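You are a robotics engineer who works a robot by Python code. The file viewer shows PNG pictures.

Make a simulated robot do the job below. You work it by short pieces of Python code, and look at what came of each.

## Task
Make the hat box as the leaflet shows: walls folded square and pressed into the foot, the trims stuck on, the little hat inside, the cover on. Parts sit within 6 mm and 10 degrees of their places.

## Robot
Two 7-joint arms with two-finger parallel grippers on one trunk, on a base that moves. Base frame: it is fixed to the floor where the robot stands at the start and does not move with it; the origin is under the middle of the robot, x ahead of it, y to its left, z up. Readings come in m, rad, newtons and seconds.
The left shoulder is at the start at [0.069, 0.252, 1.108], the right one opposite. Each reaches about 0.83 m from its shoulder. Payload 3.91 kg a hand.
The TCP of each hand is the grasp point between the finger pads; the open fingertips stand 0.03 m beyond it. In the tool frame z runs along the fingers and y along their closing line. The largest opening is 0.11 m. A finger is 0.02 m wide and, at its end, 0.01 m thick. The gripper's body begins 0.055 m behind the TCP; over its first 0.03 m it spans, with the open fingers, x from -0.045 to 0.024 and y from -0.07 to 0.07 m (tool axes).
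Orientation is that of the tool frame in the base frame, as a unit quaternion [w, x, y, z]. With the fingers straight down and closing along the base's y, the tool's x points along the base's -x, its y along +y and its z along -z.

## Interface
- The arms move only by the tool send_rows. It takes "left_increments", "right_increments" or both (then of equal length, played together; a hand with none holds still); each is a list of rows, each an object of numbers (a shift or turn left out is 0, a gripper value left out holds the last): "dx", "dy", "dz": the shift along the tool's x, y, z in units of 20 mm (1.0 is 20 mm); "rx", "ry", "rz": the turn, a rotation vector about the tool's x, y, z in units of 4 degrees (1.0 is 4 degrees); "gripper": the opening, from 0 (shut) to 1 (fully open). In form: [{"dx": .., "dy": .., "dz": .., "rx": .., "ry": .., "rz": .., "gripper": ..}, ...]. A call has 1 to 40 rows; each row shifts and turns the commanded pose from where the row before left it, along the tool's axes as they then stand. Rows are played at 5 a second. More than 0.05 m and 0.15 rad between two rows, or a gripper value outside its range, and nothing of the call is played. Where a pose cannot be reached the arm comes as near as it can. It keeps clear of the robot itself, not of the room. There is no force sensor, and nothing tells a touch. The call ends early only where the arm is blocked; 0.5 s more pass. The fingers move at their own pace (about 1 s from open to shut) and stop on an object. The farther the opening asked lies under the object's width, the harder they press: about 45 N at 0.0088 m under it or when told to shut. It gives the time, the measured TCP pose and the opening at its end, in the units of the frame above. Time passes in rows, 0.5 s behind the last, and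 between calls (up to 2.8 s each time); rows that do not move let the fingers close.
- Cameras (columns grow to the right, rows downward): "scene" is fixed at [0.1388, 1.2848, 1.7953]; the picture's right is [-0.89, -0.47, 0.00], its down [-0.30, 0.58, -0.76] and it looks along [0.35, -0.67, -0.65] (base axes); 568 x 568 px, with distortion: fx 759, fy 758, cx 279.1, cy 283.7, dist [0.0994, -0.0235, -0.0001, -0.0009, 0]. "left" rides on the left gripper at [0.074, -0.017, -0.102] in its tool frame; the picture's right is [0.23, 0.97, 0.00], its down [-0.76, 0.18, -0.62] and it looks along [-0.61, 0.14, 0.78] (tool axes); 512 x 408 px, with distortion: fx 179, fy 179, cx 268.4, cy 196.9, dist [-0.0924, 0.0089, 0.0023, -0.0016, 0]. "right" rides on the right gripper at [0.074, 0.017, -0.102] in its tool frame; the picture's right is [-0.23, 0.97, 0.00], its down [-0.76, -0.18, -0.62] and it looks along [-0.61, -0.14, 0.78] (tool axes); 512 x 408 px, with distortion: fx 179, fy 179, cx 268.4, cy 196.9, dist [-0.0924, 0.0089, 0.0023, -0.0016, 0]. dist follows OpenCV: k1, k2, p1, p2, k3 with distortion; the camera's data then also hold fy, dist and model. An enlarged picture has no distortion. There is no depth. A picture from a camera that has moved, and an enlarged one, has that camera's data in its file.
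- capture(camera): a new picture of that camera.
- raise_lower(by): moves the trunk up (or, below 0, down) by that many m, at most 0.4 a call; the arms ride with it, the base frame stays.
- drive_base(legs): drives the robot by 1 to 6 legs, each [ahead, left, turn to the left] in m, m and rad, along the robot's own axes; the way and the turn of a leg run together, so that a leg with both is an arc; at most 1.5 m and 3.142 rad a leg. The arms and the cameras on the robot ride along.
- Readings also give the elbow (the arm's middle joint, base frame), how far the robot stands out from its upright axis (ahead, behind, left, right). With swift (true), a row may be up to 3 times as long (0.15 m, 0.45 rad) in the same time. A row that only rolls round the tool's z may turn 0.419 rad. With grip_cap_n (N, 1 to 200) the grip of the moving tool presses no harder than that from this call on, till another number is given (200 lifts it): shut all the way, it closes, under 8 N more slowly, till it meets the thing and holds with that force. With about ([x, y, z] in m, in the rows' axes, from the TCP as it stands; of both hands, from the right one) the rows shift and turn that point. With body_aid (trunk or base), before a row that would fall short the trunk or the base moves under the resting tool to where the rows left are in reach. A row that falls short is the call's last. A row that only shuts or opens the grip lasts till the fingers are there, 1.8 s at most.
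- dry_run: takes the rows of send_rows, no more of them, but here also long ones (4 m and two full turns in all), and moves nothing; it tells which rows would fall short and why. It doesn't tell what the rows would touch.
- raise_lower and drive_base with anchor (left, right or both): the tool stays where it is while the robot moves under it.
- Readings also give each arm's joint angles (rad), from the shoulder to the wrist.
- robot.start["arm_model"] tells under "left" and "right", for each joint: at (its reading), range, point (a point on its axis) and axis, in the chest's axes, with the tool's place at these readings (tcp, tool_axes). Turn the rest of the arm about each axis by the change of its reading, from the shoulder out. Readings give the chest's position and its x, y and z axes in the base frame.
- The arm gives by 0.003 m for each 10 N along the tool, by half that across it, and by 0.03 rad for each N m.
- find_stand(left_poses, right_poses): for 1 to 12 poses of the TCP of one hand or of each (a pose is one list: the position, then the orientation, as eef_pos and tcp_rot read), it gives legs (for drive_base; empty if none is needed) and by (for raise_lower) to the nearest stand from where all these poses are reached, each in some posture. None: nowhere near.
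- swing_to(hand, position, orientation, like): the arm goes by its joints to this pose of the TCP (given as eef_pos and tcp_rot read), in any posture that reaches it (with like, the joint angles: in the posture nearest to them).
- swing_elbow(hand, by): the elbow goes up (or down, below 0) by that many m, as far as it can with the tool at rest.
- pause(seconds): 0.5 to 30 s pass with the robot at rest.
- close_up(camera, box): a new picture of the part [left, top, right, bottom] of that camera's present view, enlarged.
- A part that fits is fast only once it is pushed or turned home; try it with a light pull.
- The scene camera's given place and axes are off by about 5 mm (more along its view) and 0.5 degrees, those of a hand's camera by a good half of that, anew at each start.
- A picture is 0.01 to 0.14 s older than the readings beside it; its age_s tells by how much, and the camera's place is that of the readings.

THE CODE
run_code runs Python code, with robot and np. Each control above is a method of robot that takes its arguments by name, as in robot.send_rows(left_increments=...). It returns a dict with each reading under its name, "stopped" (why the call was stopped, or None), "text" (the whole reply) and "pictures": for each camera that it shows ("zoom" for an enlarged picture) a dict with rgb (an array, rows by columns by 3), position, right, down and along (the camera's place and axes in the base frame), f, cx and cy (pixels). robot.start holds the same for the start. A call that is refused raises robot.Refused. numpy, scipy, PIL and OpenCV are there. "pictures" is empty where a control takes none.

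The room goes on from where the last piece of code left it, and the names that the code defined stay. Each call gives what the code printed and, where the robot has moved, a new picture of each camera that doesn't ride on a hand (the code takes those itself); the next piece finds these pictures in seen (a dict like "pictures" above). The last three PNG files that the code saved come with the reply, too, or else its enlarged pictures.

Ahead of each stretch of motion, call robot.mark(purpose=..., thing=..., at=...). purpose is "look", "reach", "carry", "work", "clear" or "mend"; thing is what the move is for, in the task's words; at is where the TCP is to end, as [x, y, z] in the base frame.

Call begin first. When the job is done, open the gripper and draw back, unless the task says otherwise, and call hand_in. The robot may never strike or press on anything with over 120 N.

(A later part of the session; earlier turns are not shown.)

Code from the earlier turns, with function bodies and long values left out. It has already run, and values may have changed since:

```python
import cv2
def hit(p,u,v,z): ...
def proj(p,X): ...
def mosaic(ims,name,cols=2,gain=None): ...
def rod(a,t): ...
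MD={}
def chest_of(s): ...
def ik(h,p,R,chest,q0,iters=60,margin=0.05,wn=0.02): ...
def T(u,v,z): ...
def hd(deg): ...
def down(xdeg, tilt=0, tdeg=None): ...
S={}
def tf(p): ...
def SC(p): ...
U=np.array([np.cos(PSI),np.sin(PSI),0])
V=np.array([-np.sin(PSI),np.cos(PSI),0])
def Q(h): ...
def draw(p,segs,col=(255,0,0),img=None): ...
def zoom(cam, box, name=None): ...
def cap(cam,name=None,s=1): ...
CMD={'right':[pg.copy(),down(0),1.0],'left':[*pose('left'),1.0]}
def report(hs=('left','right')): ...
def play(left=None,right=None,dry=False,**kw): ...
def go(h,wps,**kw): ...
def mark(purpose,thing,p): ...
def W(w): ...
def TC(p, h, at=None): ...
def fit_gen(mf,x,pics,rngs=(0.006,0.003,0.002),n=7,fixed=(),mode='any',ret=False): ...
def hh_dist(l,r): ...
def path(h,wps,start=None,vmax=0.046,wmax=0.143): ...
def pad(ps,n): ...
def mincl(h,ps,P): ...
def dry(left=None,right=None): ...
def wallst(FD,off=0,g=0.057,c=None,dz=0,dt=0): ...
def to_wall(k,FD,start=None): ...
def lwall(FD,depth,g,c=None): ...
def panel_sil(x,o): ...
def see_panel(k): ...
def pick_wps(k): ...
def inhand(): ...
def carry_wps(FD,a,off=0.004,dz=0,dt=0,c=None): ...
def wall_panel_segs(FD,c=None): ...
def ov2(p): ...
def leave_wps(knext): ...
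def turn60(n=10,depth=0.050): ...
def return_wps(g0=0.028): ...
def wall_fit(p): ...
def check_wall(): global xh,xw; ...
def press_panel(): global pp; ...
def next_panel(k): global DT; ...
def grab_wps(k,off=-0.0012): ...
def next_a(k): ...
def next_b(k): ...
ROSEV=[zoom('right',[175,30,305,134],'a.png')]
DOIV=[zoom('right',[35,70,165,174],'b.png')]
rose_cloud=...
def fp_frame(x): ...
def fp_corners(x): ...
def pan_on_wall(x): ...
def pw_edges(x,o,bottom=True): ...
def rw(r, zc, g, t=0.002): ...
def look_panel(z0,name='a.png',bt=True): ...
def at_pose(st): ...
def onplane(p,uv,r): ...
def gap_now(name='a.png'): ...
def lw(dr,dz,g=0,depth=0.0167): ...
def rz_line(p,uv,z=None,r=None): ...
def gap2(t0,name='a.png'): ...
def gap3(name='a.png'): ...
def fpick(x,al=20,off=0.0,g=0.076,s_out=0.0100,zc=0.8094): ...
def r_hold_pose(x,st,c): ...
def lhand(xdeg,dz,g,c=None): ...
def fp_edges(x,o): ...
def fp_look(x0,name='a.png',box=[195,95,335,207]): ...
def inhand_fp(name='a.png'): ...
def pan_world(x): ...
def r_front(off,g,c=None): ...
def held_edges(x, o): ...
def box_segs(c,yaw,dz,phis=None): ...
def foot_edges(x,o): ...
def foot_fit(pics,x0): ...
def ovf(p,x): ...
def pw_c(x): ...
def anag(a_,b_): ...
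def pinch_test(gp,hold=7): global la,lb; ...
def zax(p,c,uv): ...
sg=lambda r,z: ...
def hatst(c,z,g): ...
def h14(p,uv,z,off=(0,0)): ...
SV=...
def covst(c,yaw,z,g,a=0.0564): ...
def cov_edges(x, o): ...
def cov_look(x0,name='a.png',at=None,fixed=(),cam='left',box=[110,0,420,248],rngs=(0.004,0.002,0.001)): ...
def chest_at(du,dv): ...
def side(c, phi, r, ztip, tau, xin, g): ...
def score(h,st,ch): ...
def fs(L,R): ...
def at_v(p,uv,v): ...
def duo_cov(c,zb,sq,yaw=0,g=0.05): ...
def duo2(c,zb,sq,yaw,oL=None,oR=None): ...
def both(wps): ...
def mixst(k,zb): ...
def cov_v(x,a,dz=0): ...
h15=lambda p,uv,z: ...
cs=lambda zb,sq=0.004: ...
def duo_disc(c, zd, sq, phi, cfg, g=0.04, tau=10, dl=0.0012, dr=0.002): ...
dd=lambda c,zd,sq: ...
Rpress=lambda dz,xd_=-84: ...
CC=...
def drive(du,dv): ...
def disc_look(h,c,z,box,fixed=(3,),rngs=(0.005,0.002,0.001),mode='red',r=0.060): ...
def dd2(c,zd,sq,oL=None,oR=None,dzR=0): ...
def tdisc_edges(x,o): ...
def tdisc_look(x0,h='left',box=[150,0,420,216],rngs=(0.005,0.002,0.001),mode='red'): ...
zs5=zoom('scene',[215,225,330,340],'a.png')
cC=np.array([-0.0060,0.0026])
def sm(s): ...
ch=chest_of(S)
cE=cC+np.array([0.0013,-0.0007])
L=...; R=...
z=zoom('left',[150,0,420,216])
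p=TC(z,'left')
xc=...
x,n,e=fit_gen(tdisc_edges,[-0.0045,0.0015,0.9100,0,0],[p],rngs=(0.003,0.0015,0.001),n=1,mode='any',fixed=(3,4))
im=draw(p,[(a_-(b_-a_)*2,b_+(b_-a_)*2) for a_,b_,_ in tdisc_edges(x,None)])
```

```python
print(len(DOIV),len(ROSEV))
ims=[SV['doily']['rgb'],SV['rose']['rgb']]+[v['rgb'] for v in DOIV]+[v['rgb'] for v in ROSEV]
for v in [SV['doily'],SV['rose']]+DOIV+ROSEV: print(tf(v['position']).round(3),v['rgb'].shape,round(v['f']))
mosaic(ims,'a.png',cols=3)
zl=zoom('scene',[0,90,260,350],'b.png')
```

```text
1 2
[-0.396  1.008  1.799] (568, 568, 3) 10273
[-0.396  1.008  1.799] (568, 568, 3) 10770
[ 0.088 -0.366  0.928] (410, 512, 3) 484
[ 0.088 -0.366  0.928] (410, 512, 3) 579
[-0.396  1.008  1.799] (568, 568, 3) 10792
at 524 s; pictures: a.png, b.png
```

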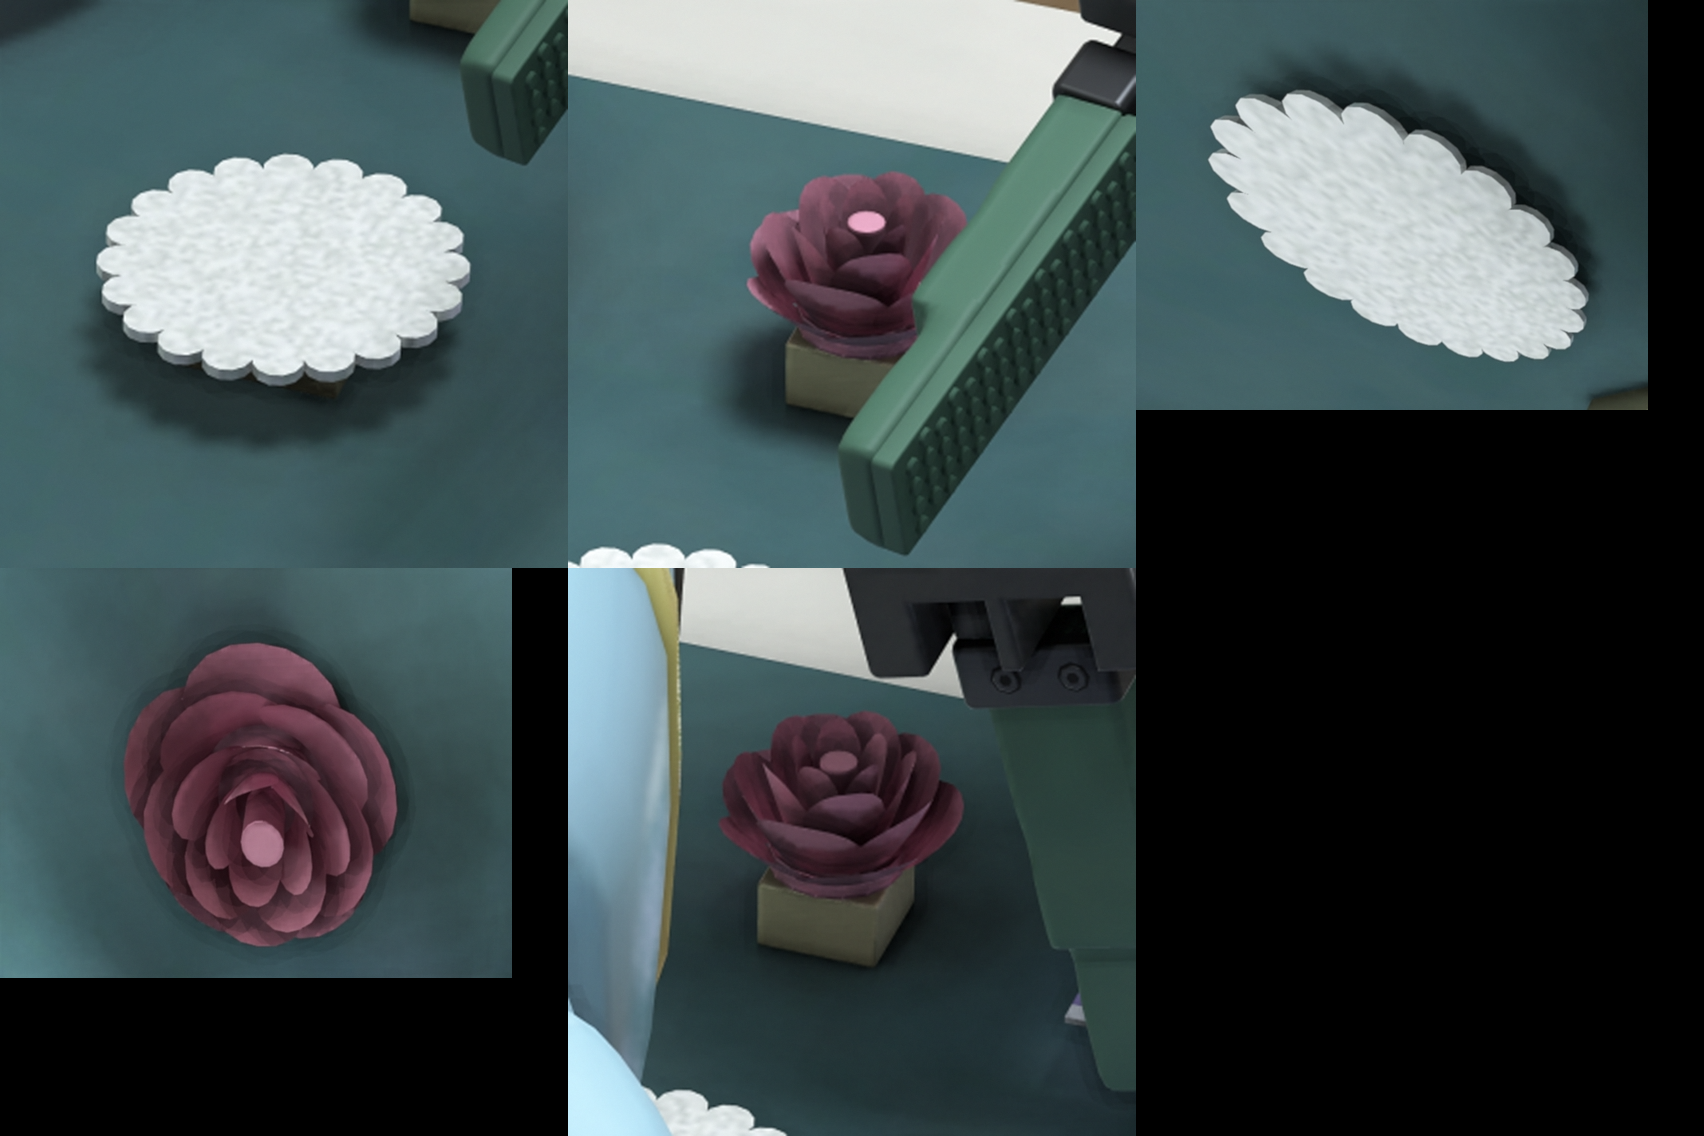

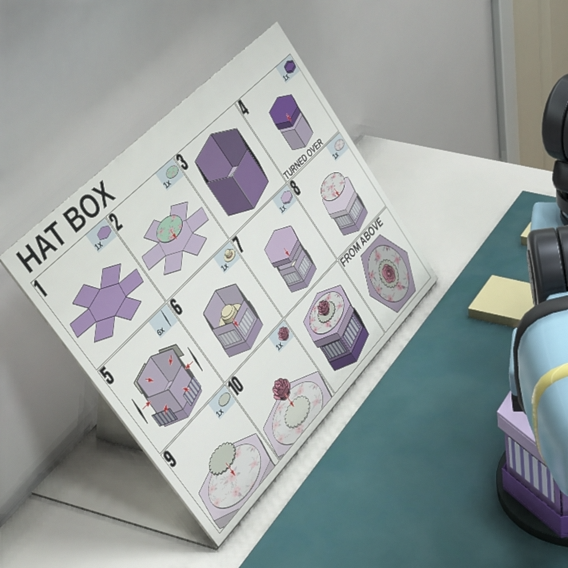

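```python
def scallop(x,o,n=22):
    # x: u,v,z,R(tips),phase ; small tangent segments at the scallop tips
    E=[]
    for k in range(n):
        a=np.degrees(x[4])+360*k/n; c=T(x[0],x[1],x[2])+hd(a)*x[3]; t=hd(a+90)*0.0006; E.append((c-t,c+t,hd(a)))
    return E
def rect(p,c,z,half=0.04,s=10000):
    n=int(2*half*s); uu,vv=np.meshgrid(np.linspace(-half,half,n),np.linspace(-half,half,n))
    P=T(c[0],c[1],z)+(-vv.reshape(-1,1))*U+(-uu.reshape(-1,1))*V
    uv=proj(p,P).reshape(n,n,2).astype(np.float32)
    return cv2.remap(p['rgb'],uv[...,0],uv[...,1],cv2.INTER_CUBIC)
a=rect(SV['doily'],(0.055,-0.249),0.8235); b=rect(DOIV[0],(0.055,-0.249),0.8235)
for im in (a,b):
    cv2.circle(im,(400,400),300,(255,0,0),1); cv2.drawMarker(im,(400,400),(255,0,0))
mosaic([a,b],'a.png')
```

```text
at 524 s; pictures: a.png
```

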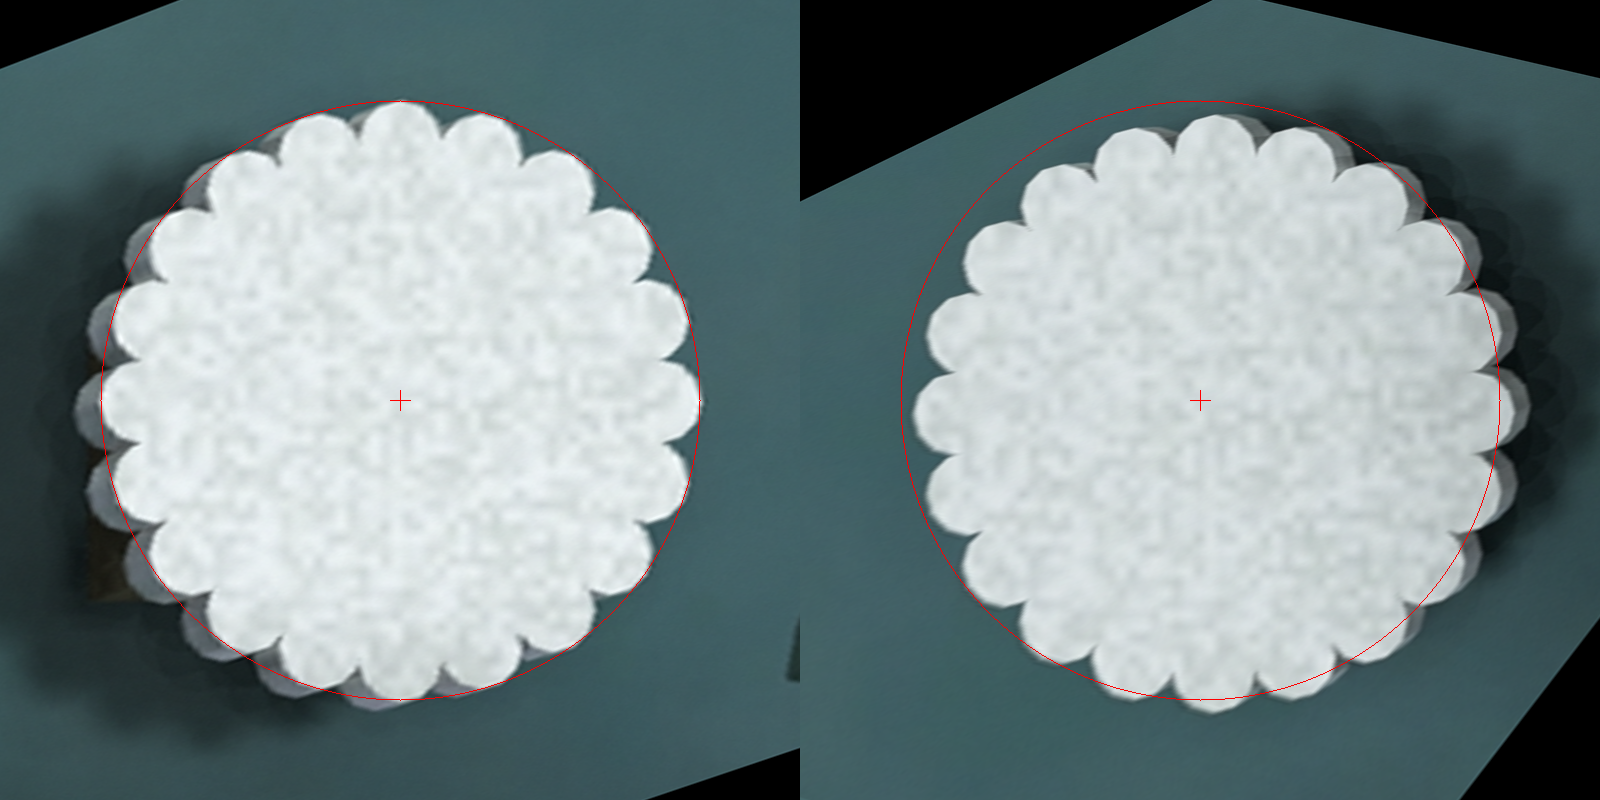

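```python
cDo=np.array([0.0545,-0.2498]); RD=down(-63)
pl=tf(CMD['left'][0]); pr=tf(CMD['right'][0]); print(pl,pr)
RLp=down(-72)
Rw=path('right',[(T(pr[0]+0.002,pr[1]-0.008,pr[2]+0.014),None,None,2),(T(0.034,-0.15,0.955),RD,W(0.055),5),(T(0.0545,-0.243,0.905),RD,W(0.076),6),(T(*cDo,0.878),RD,W(0.076),3)])
Lw=path('left',[(T(pl[0],pl[1]+0.001,pl[2]+0.010),None,None,3),(T(-0.018,0.045,0.953),down(-72,6,-72),None,5),(T(-0.0056,0.0025,0.947),RLp,None,6)])
print([round(hh_dist(l,r)*1000) for l,r in zip(pad(Lw,len(Rw)),Rw)]); print(mincl('left',Lw,CC)); print(mincl('right',Rw,CC),mincl('right',Rw,rose_cloud))
dry(left=Lw,right=Rw)
# later carry of the right hand to the box centre, left away
Rw2=path('right',[(T(0.04,-0.2,0.95),RD,None,5),(T(-0.0056,0.0025,0.96),RD,None,8),(T(-0.0056,0.0025,0.937),RD,None,3)],start=Rw[-1])
Lw2=path('left',[(T(-0.02,0.1,1.0),RLp,None,4),(T(-0.03,0.26,1.03),RLp,None,6)],start=Lw[-1])
dry(left=pad(Lw,len(Rw))+Lw2,right=Rw+Rw2)
```

```text
[-0.0285  0.0773  0.9393] [ 0.0182 -0.0671  0.9394]
[35, 40, 50, 60, 67, 72, 75, 82, 91, 97, 101, 104, 103, 104, 106, 107]
[7, 11, 14, 15, 16, 17, 18, 18, 18, 17, 16, 14, 13, 13]
[12, 19, 20, 27, 42, 60, 75, 90, 108, 124, 130, 136, 138, 137, 136, 136] [241, 243, 236, 221, 204, 186, 170, 153, 133, 111, 90, 73, 62, 55, 50, 49]
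dry: every row is in reach
dry: right hand would fall short: row 28 (row 28: the arm would meet the robot's body; short by 0.019 m and 0.0 rad; no clear posture reaches the last pose from here; it does with the base 0.071 m ahead and 0.071 to the left; it does with the tool turned by [0.157, -0.209, 0.0] rad about the base axes; with body_aid the robot looks for a place from which the rows are in reach)
at 524 s; pictures: scene
```

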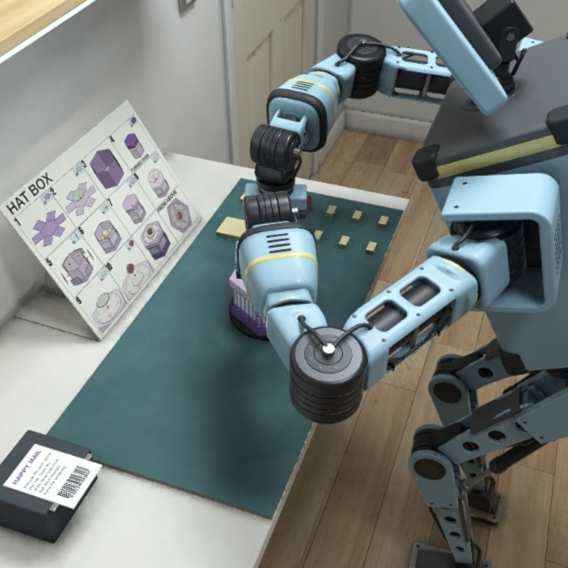

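```python
mark('reach','white disc and doily',T(-0.0056,0.0025,0.947))
play(left=Lw,right=Rw)
z=zoom('left',[130,0,400,216]); p=TC(z,'left')
xc,n,e=fit_gen(cov_edges,[-0.005,0.0025,0.908,np.radians(0.8),0,0],[p],rngs=(0.003,0.002,0.001),n=11,mode='any',fixed=(4,5)); print('cover',xc[:3].round(4),np.degrees(xc[3:]).round(2),n,e)
x,n,e=fit_gen(tdisc_edges,[-0.0055,0.0025,0.909,0,0],[p],rngs=(0.003,0.0015,0.001),n=1,mode='any',fixed=(3,4)); print('disc',x[:3].round(4),np.degrees(x[3:]).round(1),n,e)
im=draw(p,[(a_-(b_-a_)*2,b_+(b_-a_)*2) for a_,b_,_ in tdisc_edges(x,None)])
zr=zoom('right',[140,60,380,252]); prr=TC(zr,'right')
b=rect(prr,cDo,0.8226,s=7000); cv2.circle(b,(280,280),210,(255,0,0),1)
mosaic([im,zr['rgb'],b],'a.png',cols=2)
```

```text
t 527.7
left at [-0.0057  0.0042  0.9467] err mm [-0.1  1.7 -0.3] rot err deg [-0.23  0.28 -0.16] grip 0.0365 q [ 1.92  0.78 -1.32  2.1  -1.59  1.74  0.05]
right at [ 0.0531 -0.2495  0.8766] err mm [-1.4  0.3 -1.4] rot err deg [ 0.21  0.15 -0.4 ] grip 0.076 q [ 2.1   0.4  -1.75  1.73 -1.57  1.4   2.41]
cover [-0.0051  0.0028  0.9072] [0.43 0.   0.  ] 47 0.08
disc [-0.0058  0.0033  0.9074] [0. 0.] 33 0.13
at 528 s; pictures: scene, a.png
```

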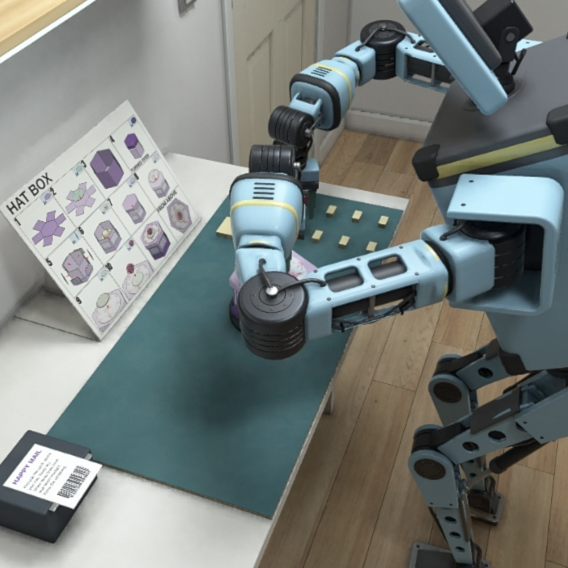

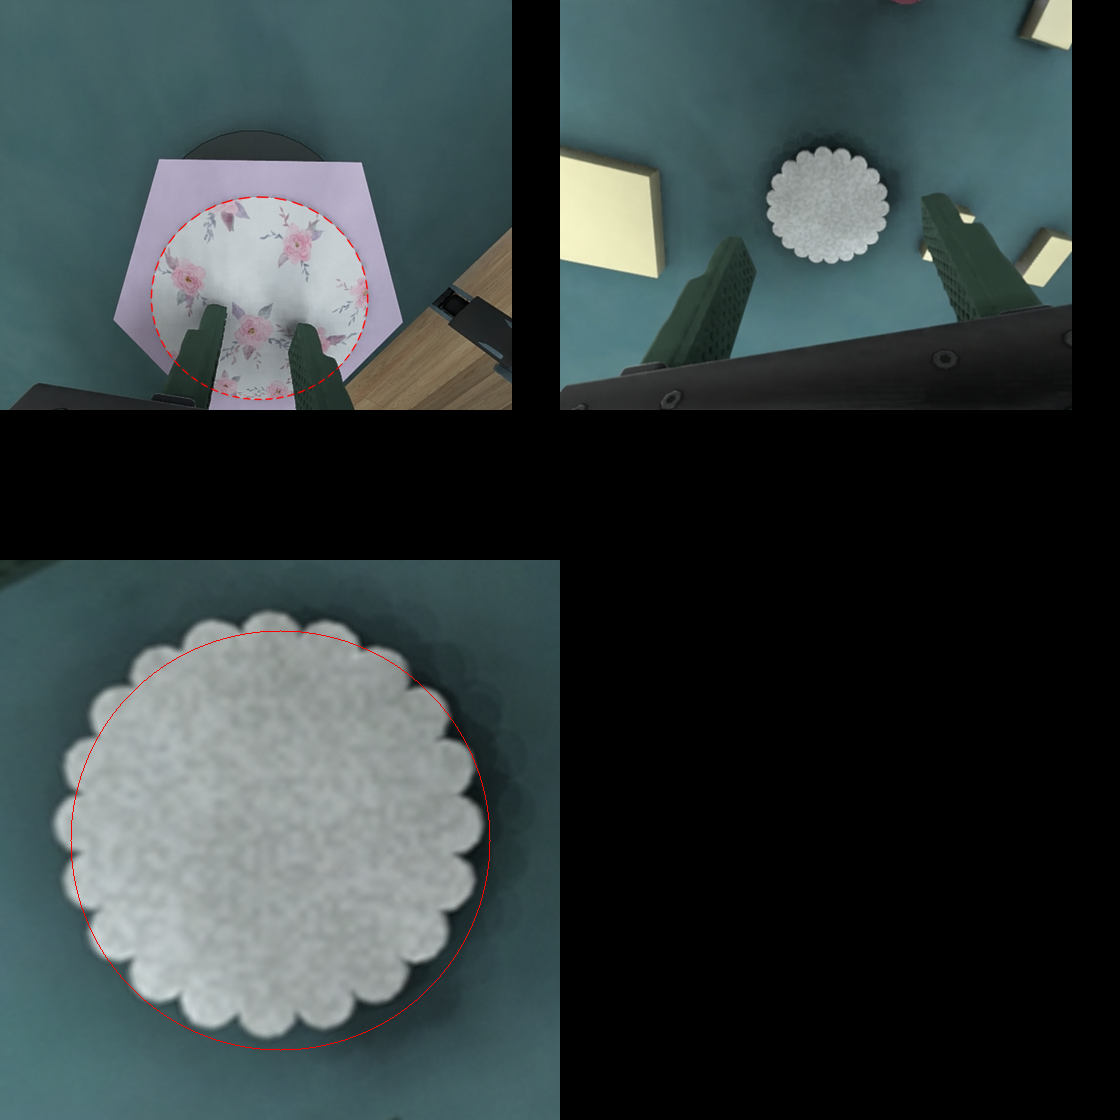

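```python
def disc_cov(h='left',box=[150,40,380,224],show=None):
    z=zoom(h,box); p=TC(z,h)
    xc,n,e=fit_gen(cov_edges,[-0.005,0.0025,0.908,np.radians(0.8),0,0],[p],rngs=(0.005,0.002,0.001),n=11,mode='any',fixed=(4,5)); print('cover',xc[:3].round(4),np.degrees(xc[3:]).round(2),n,e)
    x,n,e=fit_gen(tdisc_edges,[xc[0],xc[1],xc[2]+0.0006,0,0],[p],rngs=(0.004,0.0015,0.001),n=1,mode='any',fixed=(2,3,4)); print('disc',x[:3].round(4),n,e,'rel mm',((x[:2]-xc[:2])*1000).round(2))
    return xc,x,p
_,_,p0=disc_cov()
mark('work','white disc',T(-0.0056,0.0025,0.933))
go('left',[(T(-0.0056,0.0025,0.9375),None,None,3),(T(-0.0056,0.0025,0.933),None,None,3),(None,None,None,2)])
_,_,p1=disc_cov()
mosaic([p0['rgb'],p1['rgb']],'a.png')
```

```text
cover [-0.0051  0.0028  0.9073] [0.47 0.   0.  ] 57 0.08
disc [-0.0059  0.0033  0.9079] 35 0.09 rel mm [-0.78  0.44]
t 529.4
left at [-0.0053  0.003   0.9363] err mm [0.3 0.5 3.3] rot err deg [ 0.15  0.45 -0.32] grip 0.0365 q [ 1.9   0.78 -1.33  2.1  -1.62  1.73  0.05]
cover [-0.0045  0.003   0.9031] [0.45 0.   0.  ] 48 0.06
disc [-0.0052  0.0035  0.9037] 35 0.13 rel mm [-0.66  0.46]
at 529 s; pictures: scene, a.png
```

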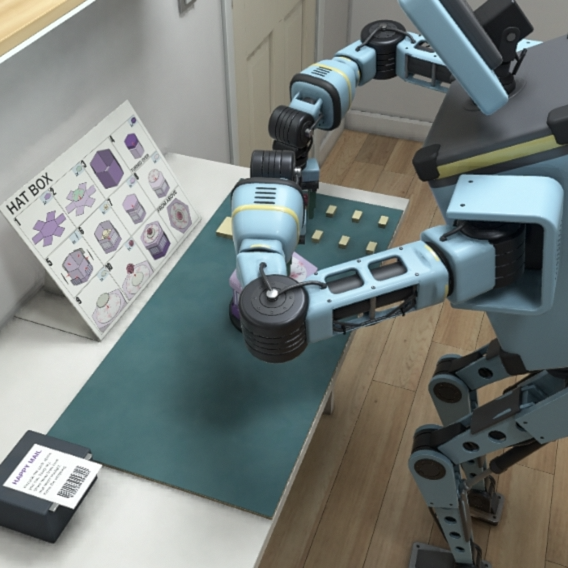

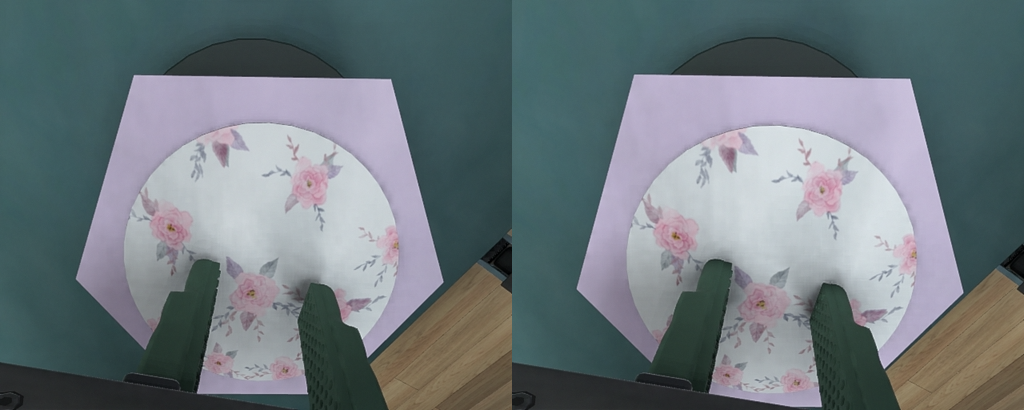

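```python
mark('work','white disc',T(-0.0034,0.0013,0.9352))
go('left',[(T(-0.0056,0.0025,0.9352),None,None,2),(T(-0.0030,0.0010,0.9352),None,None,3)])
_,_,p2=disc_cov()
mosaic([p1['rgb'],p2['rgb']],'a.png')
```

```text
t 530.7
left at [-0.0033 -0.0006  0.9366] err mm [-0.3 -1.6  1.4] rot err deg [-0.23  0.28 -0.41] grip 0.0365 q [ 1.92  0.78 -1.35  2.09 -1.61  1.72  0.05]
cover [-0.0019  0.0015  0.9051] [0.43 0.   0.  ] 47 0.05
disc [-0.0026  0.002   0.9057] 34 0.13 rel mm [-0.7   0.47]
at 531 s; pictures: scene, a.png
```

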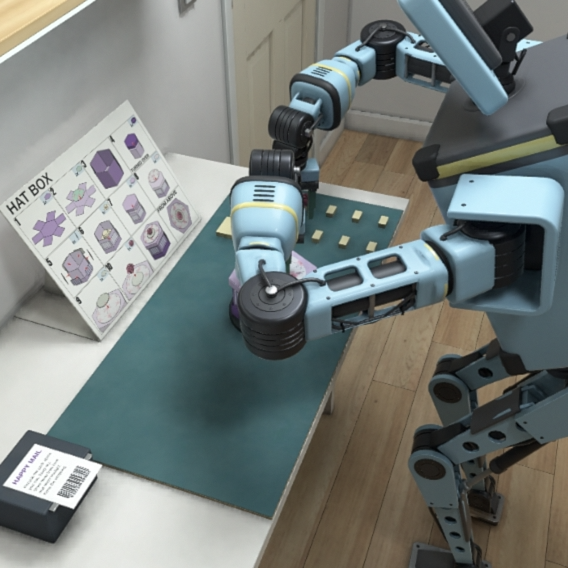

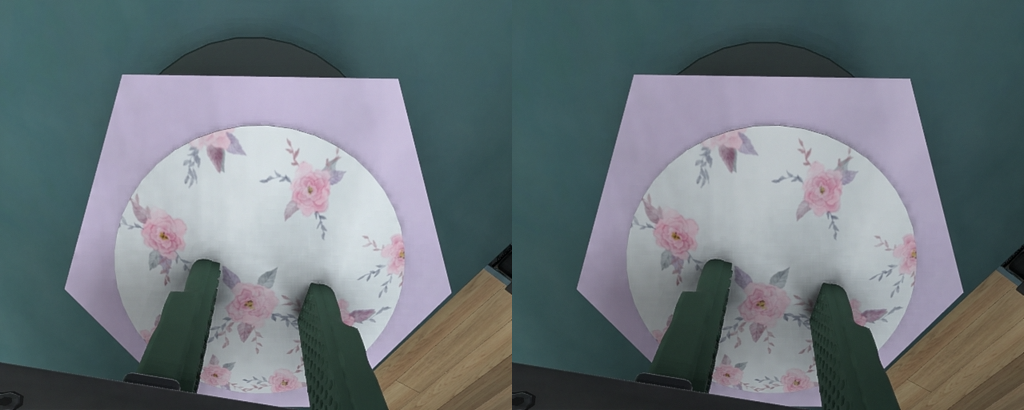

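```python
def doily_edges(x,o):
    # x: u,v,z,phase,tiltV,tiltU ; arcs of 20 scallops
    E=[]; M=rod(V,x[4])@rod(U,x[5]); c=T(*x[:3]); rs=0.0042
    for k in range(20):
        a=np.degrees(x[3])+18*k; cc=hd(a)*(0.030-rs)
        for b_ in (-45,0,45):
            n=hd(a+b_); t=hd(a+b_+90)*0.0004; q=cc+n*rs; E.append((c+M@(q-t),c+M@(q+t),M@n))
    return E
def doily_fit(p,x0,fixed=(4,5),rngs=(0.002,0.001,0.0007)):
    x,n,e=fit_gen(doily_edges,x0,[p],rngs=rngs,n=1,mode='any',fixed=fixed); print('doily',x[:3].round(4),np.degrees(x[3:]).round(1),n,e)
    return x,draw(p,[(a_-(b_-a_)*0.7,b_+(b_-a_)*0.7) for a_,b_,_ in doily_edges(x,None)])
x,im=doily_fit(SV['doily'],[0.0554,-0.2502,0.8226,0,0,0],fixed=(2,4,5),rngs=(0.001,0.0006))
z=zoom('right',[228,122,308,186]); pd=TC(z,'right')
xd,im2=doily_fit(pd,[0.0572,-0.2490,0.8255,0,0,0])
mosaic([cv2.resize(im,None,fx=1.5,fy=1.5),cv2.resize(im2,None,fx=1.7,fy=1.7)],'a.png'); report(['right']); print(tf(pd['position']))
```

```text
doily [ 0.0553 -0.2502  0.8226] [0. 0. 0.] 60 0.04
doily [ 0.0566 -0.2492  0.8246] [-0.3  0.   0. ] 53 0.08
right at [ 0.0531 -0.2496  0.8768] err mm [-1.4  0.2 -1.2] rot err deg [ 0.31  0.1  -0.4 ] grip 0.076 q [ 2.1   0.4  -1.75  1.73 -1.57  1.4   2.41]
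[ 0.071  -0.319   0.9808]
at 531 s; pictures: a.png
```

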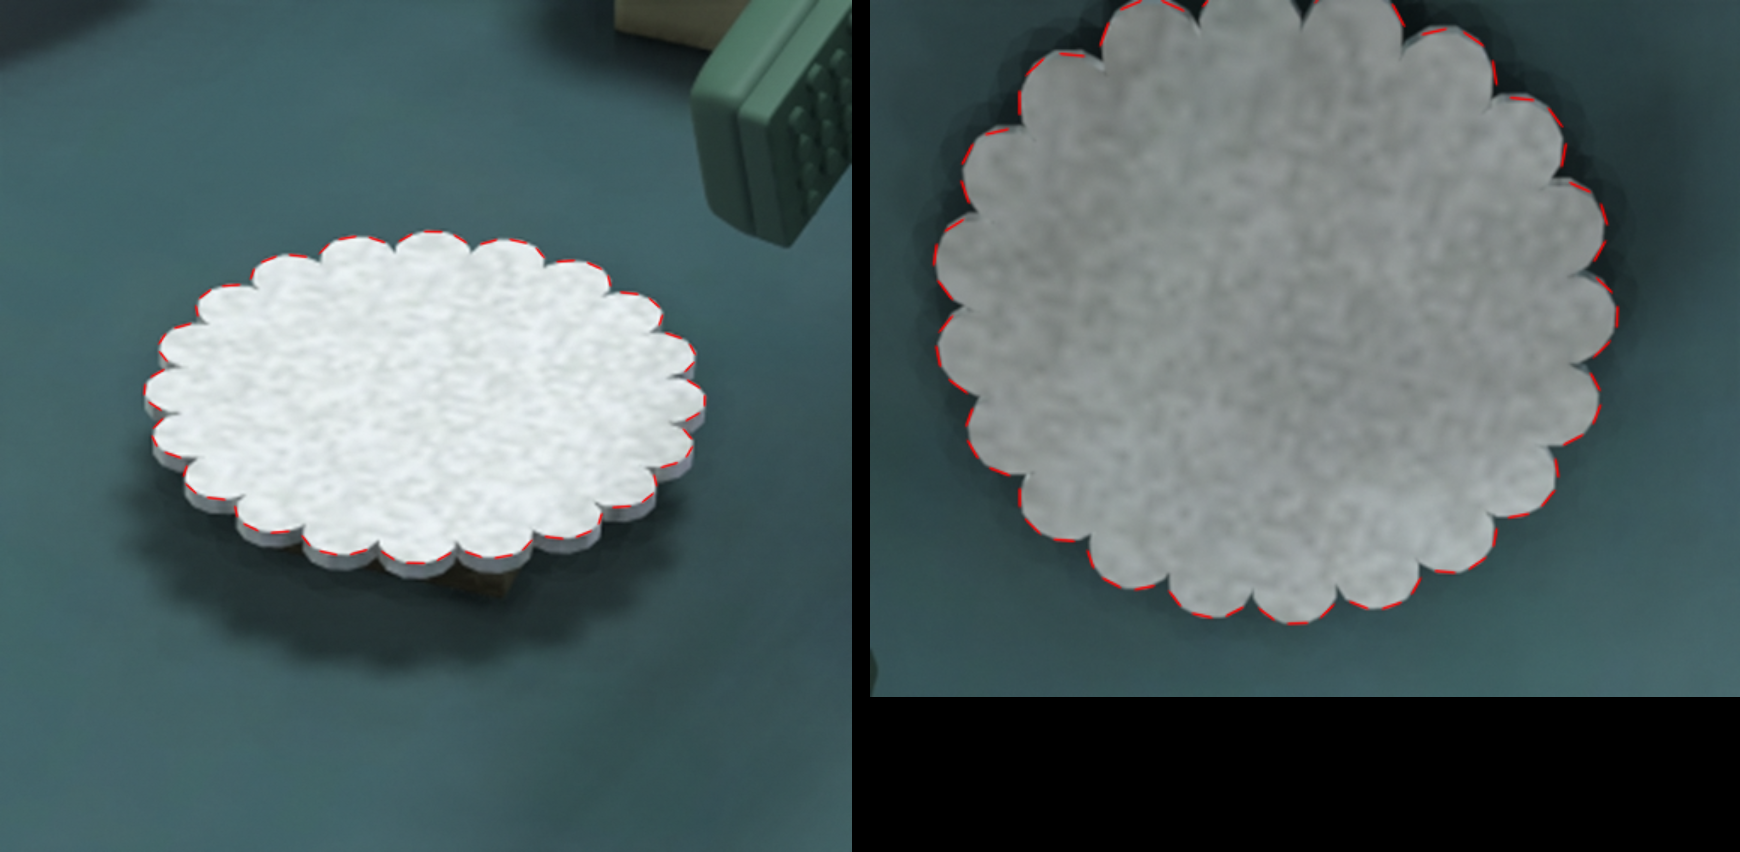

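```python
ch=chest_of(S); ch2=(ch[0],ch[1]+V*0.12)
o=np.array(SV['doily']['position'])
def losd(pts,X):
    d=(X-o)/np.linalg.norm(X-o); P=np.vstack([np.linspace(a,b,12) for a,b in zip(pts[:-1],pts[1:])]); r=P-o; return np.linalg.norm(r-np.outer(r@d,d),axis=1).min()
for pp in [(-0.03,0.29,1.03),(-0.08,0.35,0.98),(-0.05,0.42,0.95),(0.0,0.40,0.93),(-0.1,0.45,0.93),(0.02,0.33,0.93),(0.05,0.36,0.95)]:
    q,e,er,pts=ik('left',T(*pp),down(-72),ch2,Q('left')); pts=np.vstack([pts,T(*pp)])
    print(pp,q.round(2),round(e,4),[round(losd(pts,T(*X)),3) for X in [(0,0,0.91),(0.055,-0.25,0.82),(0.05,-0.34,0.83)]],tf(pts[3]).round(2))
```

```text
(-0.03, 0.29, 1.03) [ 2.05  1.25 -1.2   2.11 -1.39  1.88 -0.36] 0.0 [np.float64(0.053), np.float64(0.093), np.float64(0.124)] [-0.24  0.5   1.12]
(-0.08, 0.35, 0.98) [ 1.92  1.54 -1.23  2.24 -1.45  1.73 -0.55] 0.0 [np.float64(0.058), np.float64(0.109), np.float64(0.146)] [-0.33  0.52  1.12]
(-0.05, 0.42, 0.95) [ 1.86  1.57 -1.28  2.02 -1.54  1.64 -0.81] 0.0 [np.float64(0.13), np.float64(0.184), np.float64(0.219)] [-0.34  0.53  1.12]
(0.0, 0.4, 0.93) [ 1.85  1.41 -1.31  1.89 -1.59  1.62 -0.77] 0.0 [np.float64(0.149), np.float64(0.204), np.float64(0.24)] [-0.29  0.52  1.1 ]
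(-0.1, 0.45, 0.93) [ 1.8   1.76 -1.32  2.1  -1.53  1.53 -0.91] 0.0 [np.float64(0.146), np.float64(0.2), np.float64(0.234)] [-0.4   0.52  1.13]
(0.02, 0.33, 0.93) [ 1.87  1.25 -1.32  1.94 -1.61  1.65 -0.58] 0.0 [np.float64(0.126), np.float64(0.179), np.float64(0.217)] [-0.24  0.5   1.1 ]
(0.05, 0.36, 0.95) [ 1.92  1.21 -1.3   1.77 -1.6   1.7  -0.71] 0.0 [np.float64(0.143), np.float64(0.196), np.float64(0.232)] [-0.23  0.49  1.1 ]
at 531 s; pictures: none, as the robot has not moved
```

```python
cDo=np.array([0.0563,-0.2493])
pl=tf(CMD['left'][0])
Lw=path('left',[(T(pl[0],pl[1],0.948),None,None,2),(T(0.003,0.06,0.968),None,None,4),(T(0.02,0.23,0.955),None,None,7)])
Rw=path('right',[(T(*cDo,0.8490),RD,None,7)])
mark('reach','doily',T(*cDo,0.849))
play(left=Lw,right=Rw)
z=zoom('right',[215,125,315,205]); pd=TC(z,'right')
xd,im2=doily_fit(pd,[0.0566,-0.2492,0.8242,0,0,0],rngs=(0.003,0.001,0.0007))
c=proj(SC(cap('scene')),T(*cDo,0.83))[0]; zs=zoom('scene',[c[0]-25,c[1]-28,c[0]+25,c[1]+22])
mosaic([cv2.resize(zs['rgb'],None,fx=1.5,fy=1.5),cv2.resize(im2,None,fx=1.7,fy=1.7)],'a.png')
```

```text
t 533.7
left at [0.0194 0.2302 0.9531] err mm [-0.6  0.2 -1.9] rot err deg [-0.27  0.44 -0.16] grip 0.0365 q [ 1.92  1.28 -1.28  1.9  -1.56  1.71 -0.63]
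right at [ 0.0572 -0.248   0.8491] err mm [0.9 1.3 0.1] rot err deg [ 0.21  0.15 -0.4 ] grip 0.076 q [ 2.08  0.39 -1.79  1.7  -1.6   1.35  2.41]
doily [ 0.0551 -0.2503  0.8248] [-0.3  0.   0. ] 60 0.13
at 534 s; pictures: scene, a.png
```

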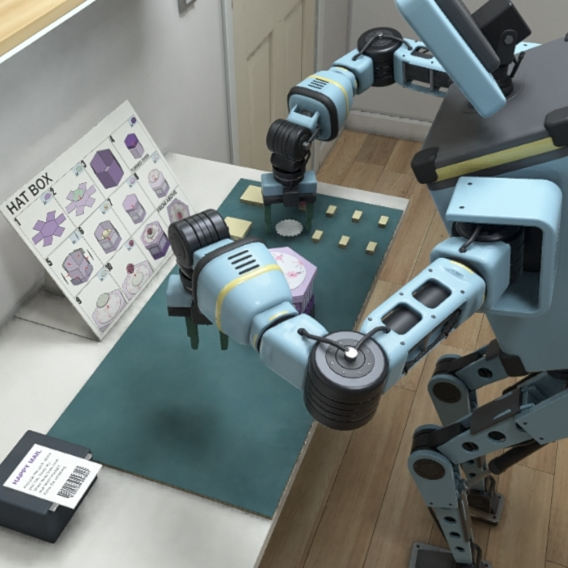

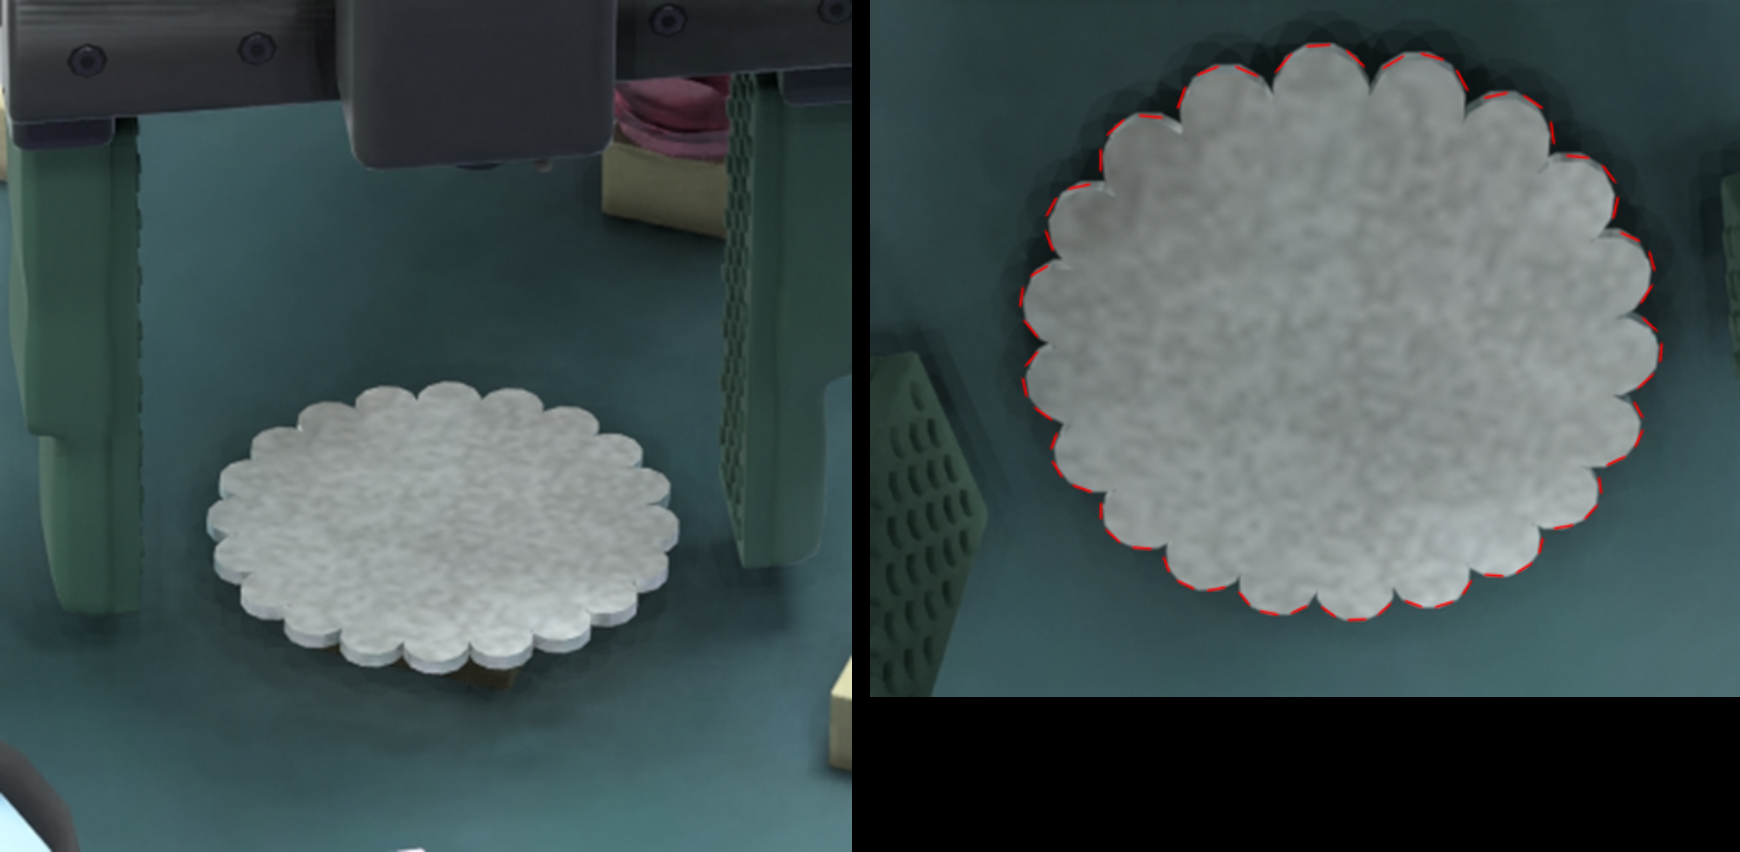

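```python
cDo=np.array([0.0555,-0.2499])
mark('reach','doily',T(*cDo,0.849))
st=(T(*cDo,0.8490),RD,W(0.046))
play(right=[st]*6,grip_cap_n=10)
z=zoom('right',[215,125,315,205]); pd=TC(z,'right')
xd,im2=doily_fit(pd,[0.0555,-0.2499,0.8242,0,0,0],rngs=(0.003,0.001,0.0007),fixed=())
zs=zoom('scene',[c[0]-25,c[1]-28,c[0]+25,c[1]+22])
mosaic([cv2.resize(zs['rgb'],None,fx=1.5,fy=1.5),cv2.resize(im2,None,fx=1.7,fy=1.7)],'a.png')
```

```text
t 535.1
right at [ 0.0557 -0.2484  0.848 ] err mm [ 0.2  1.5 -1. ] rot err deg [ 0.21  0.15 -0.4 ] grip 0.0596 q [ 2.08  0.39 -1.79  1.71 -1.6   1.35  2.41]
doily [ 0.0554 -0.2503  0.8239] [-0.3  0.6  1.4] 60 0.08
at 535 s; pictures: scene, a.png
```

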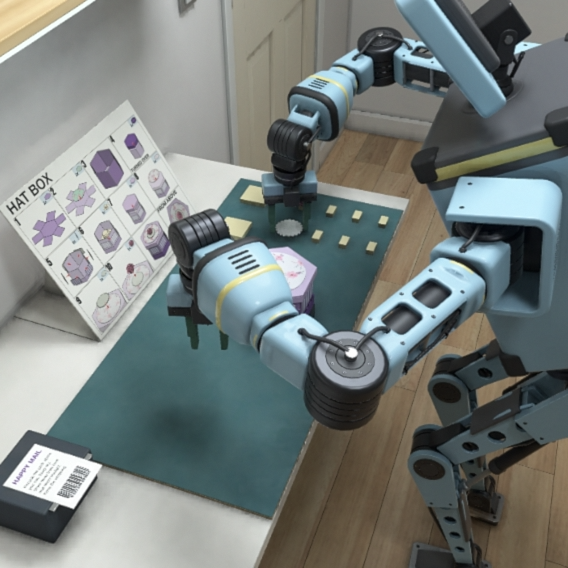

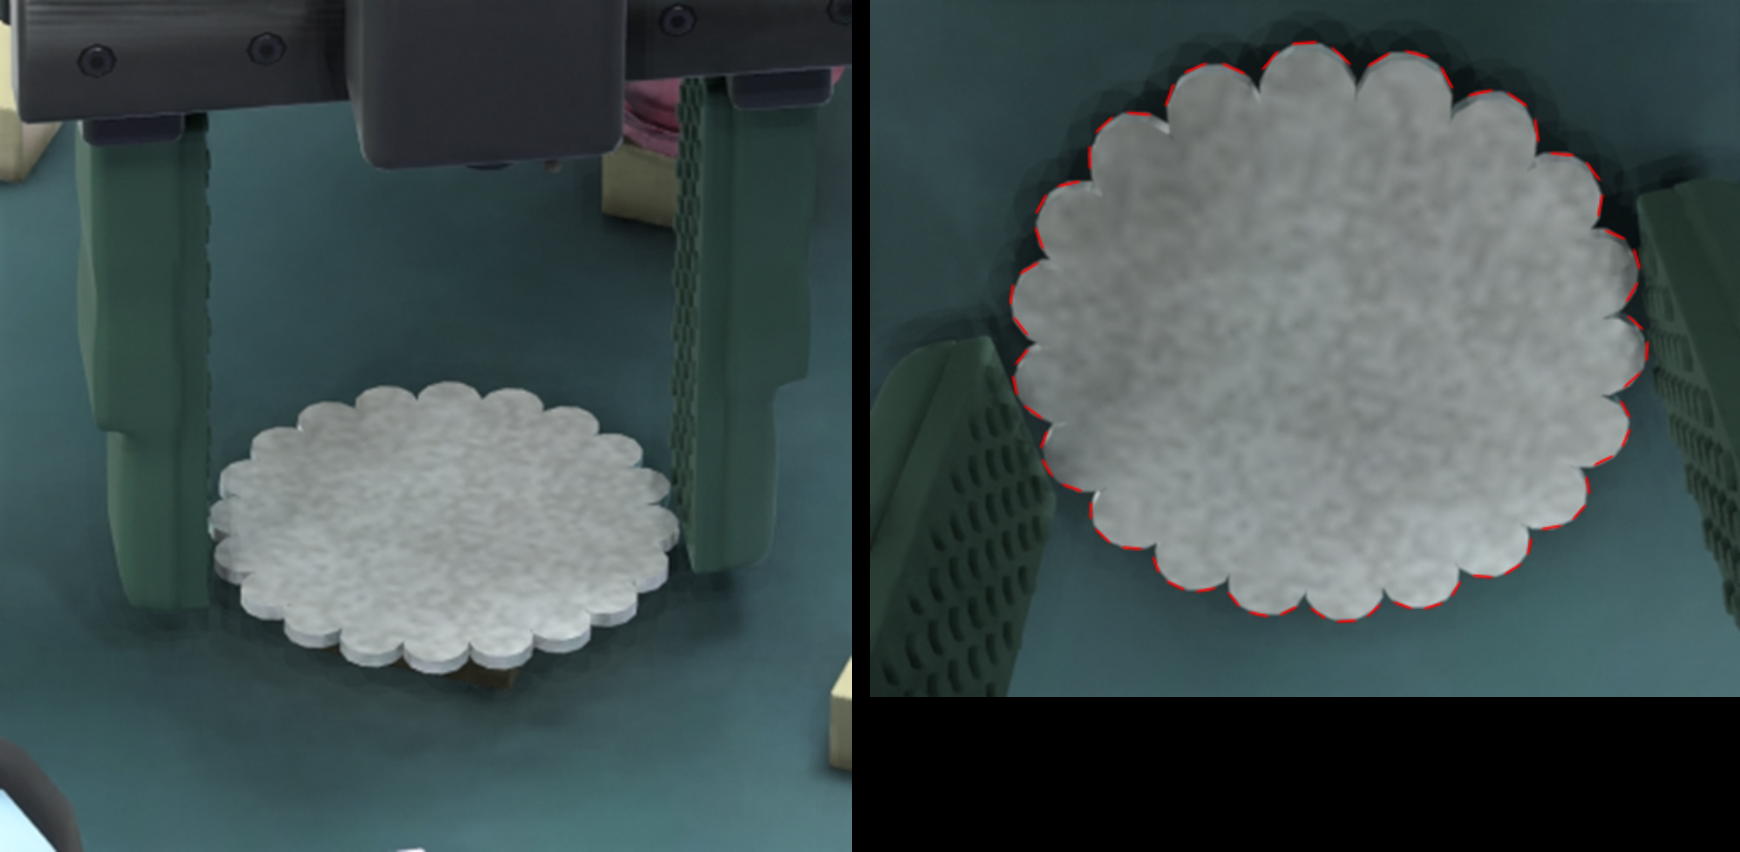

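```python
mark('carry','doily',T(-0.0036,-0.0014,0.95))
go('right',[(T(*cDo,0.862),None,None,3),(T(0.040,-0.225,0.965),None,None,8)])
z=zoom('right',[215,125,315,205]); pd=TC(z,'right')
xd,im2=doily_fit(pd,[0.040,-0.2254,0.940,0,0,0],rngs=(0.003,0.001,0.0007),fixed=())
pr=cap('right')
mosaic([pr['rgb'],im2],'a.png')
```

```text
t 537.8
right at [ 0.0395 -0.2241  0.9647] err mm [-0.5  0.9 -0.3] rot err deg [ 0.31  0.1  -0.4 ] grip 0.0591 q [ 2.27  0.36 -1.66  1.74 -1.41  1.52  2.47]
doily [ 0.0401 -0.2252  0.9398] [-0.3  0.7  1.3] 59 0.07
at 538 s; pictures: scene, a.png
```

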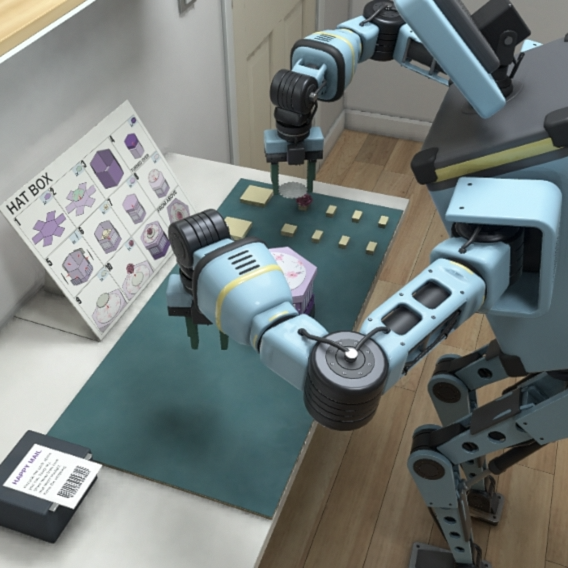

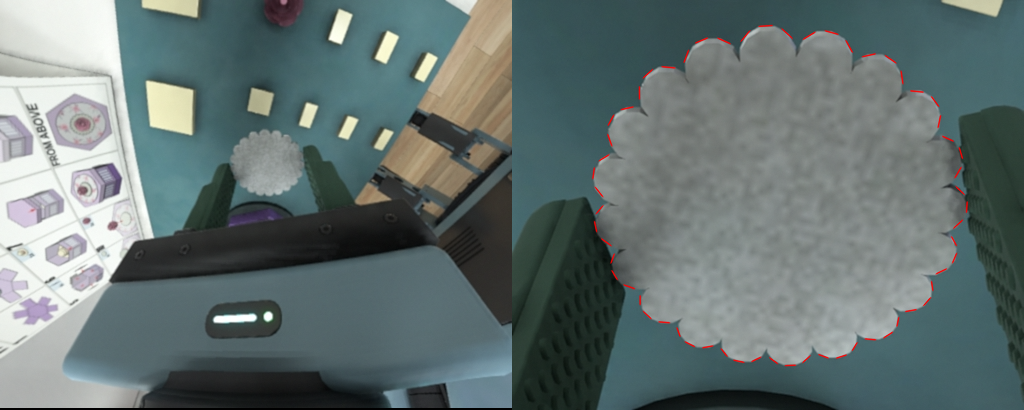

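```python
zr=zoom('right',[245,0,325,64]); ROSEV.append(TC(zr,'right'))
print({k:v for k,v in S.items() if 'stand' in k or 'out' in k or 'base' in k})
s=cap('scene'); ps=SC(s)
print(tf(hit(ps,330,412,0.0)), tf(hit(ps,420,548,0.12)))
z1=zoom('scene',[260,330,498,568]); pl=cap('left')
mosaic([z1['rgb'],pl['rgb'],zr['rgb']],'a.png',cols=3)
```

```text
{'stands out': [0.537, 0.3, 0.633, 0.4], "right joints allow a turn about the tool's z of": [0.524, -5.411], "left joints allow a turn about the tool's z of": [2.269, -3.491]}
[-0.0047 -0.4582 -0.    ] [-0.3571 -0.0375  0.12  ]
at 538 s; pictures: a.png
```

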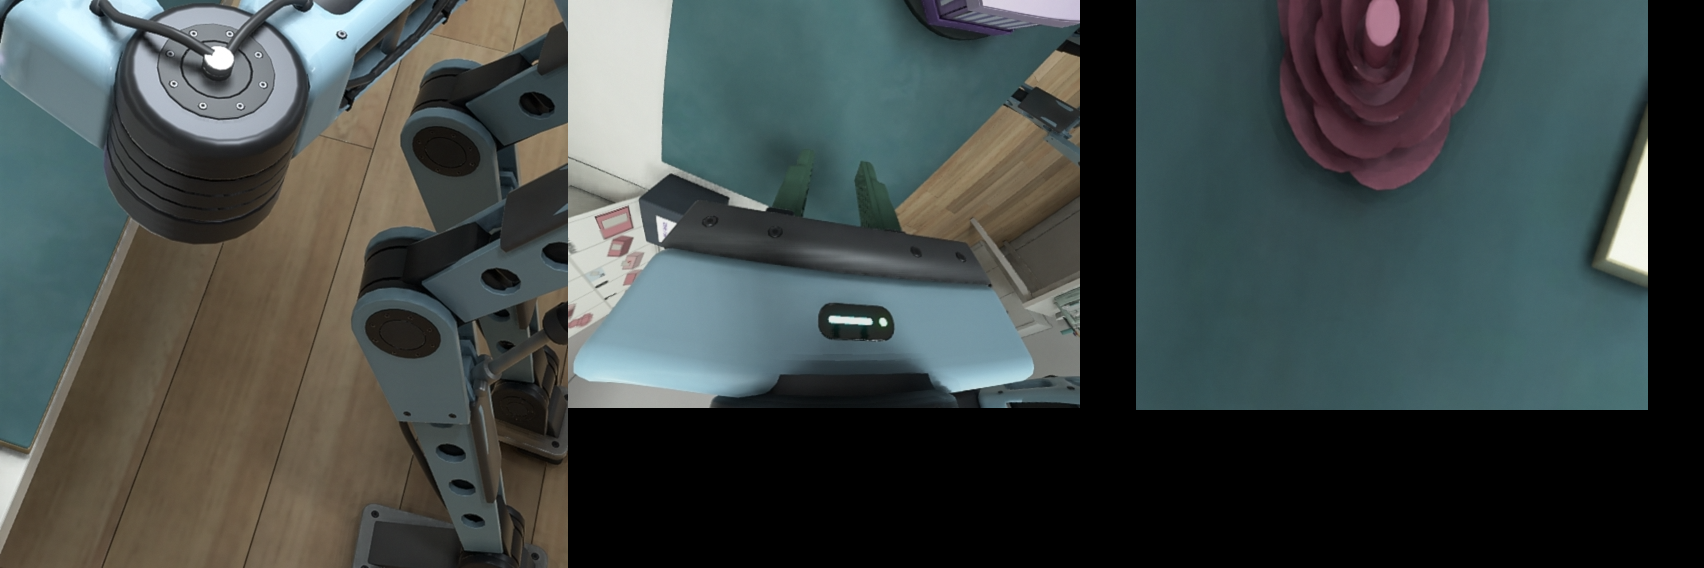

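```python
mark('carry','doily',T(-0.0036,-0.0014,0.95))
drive(0,0.12)
zs6=zoom('scene',[215,225,330,340]); p=SC(zs6)
xc,n,e=fit_gen(cov_edges,[-0.0036,-0.0014,0.9068,np.radians(0.8),0,0],[p],rngs=(0.004,0.0015,0.001),n=11,mode='any',fixed=(2,4,5)); print(xc[:3].round(4),np.degrees(xc[3:]).round(2),n,e)
x,n,e=fit_gen(tdisc_edges,[xc[0],xc[1],0.9076,0,0],[p],rngs=(0.003,0.0015,0.001),n=1,mode='any',fixed=(2,3,4)); print('disc',x[:3].round(4),n,e)
mosaic([zs5['rgb'],zs6['rgb']],'a.png')
```

```text
base moved [0.0012 0.122  0.0001] -0.0 t 539.3
left at [0.0216 0.3516 0.9512] err mm [ 0.3 -0.4 -3.8] rot err deg [-0.36  0.5  -0.32] grip 0.0365 q [ 1.92  1.28 -1.28  1.9  -1.56  1.72 -0.63]
right at [ 0.0398 -0.1023  0.9648] err mm [-1.4  0.7 -0.2] rot err deg [ 0.26  0.25 -0.41] grip 0.0591 q [ 2.27  0.36 -1.66  1.74 -1.41  1.52  2.47]
[-0.0037  0.0007  0.9068] [0.86 0.   0.  ] 66 0.16
disc [-0.0041  0.0005  0.9076] 45 0.08
at 539 s; pictures: scene, a.png
```

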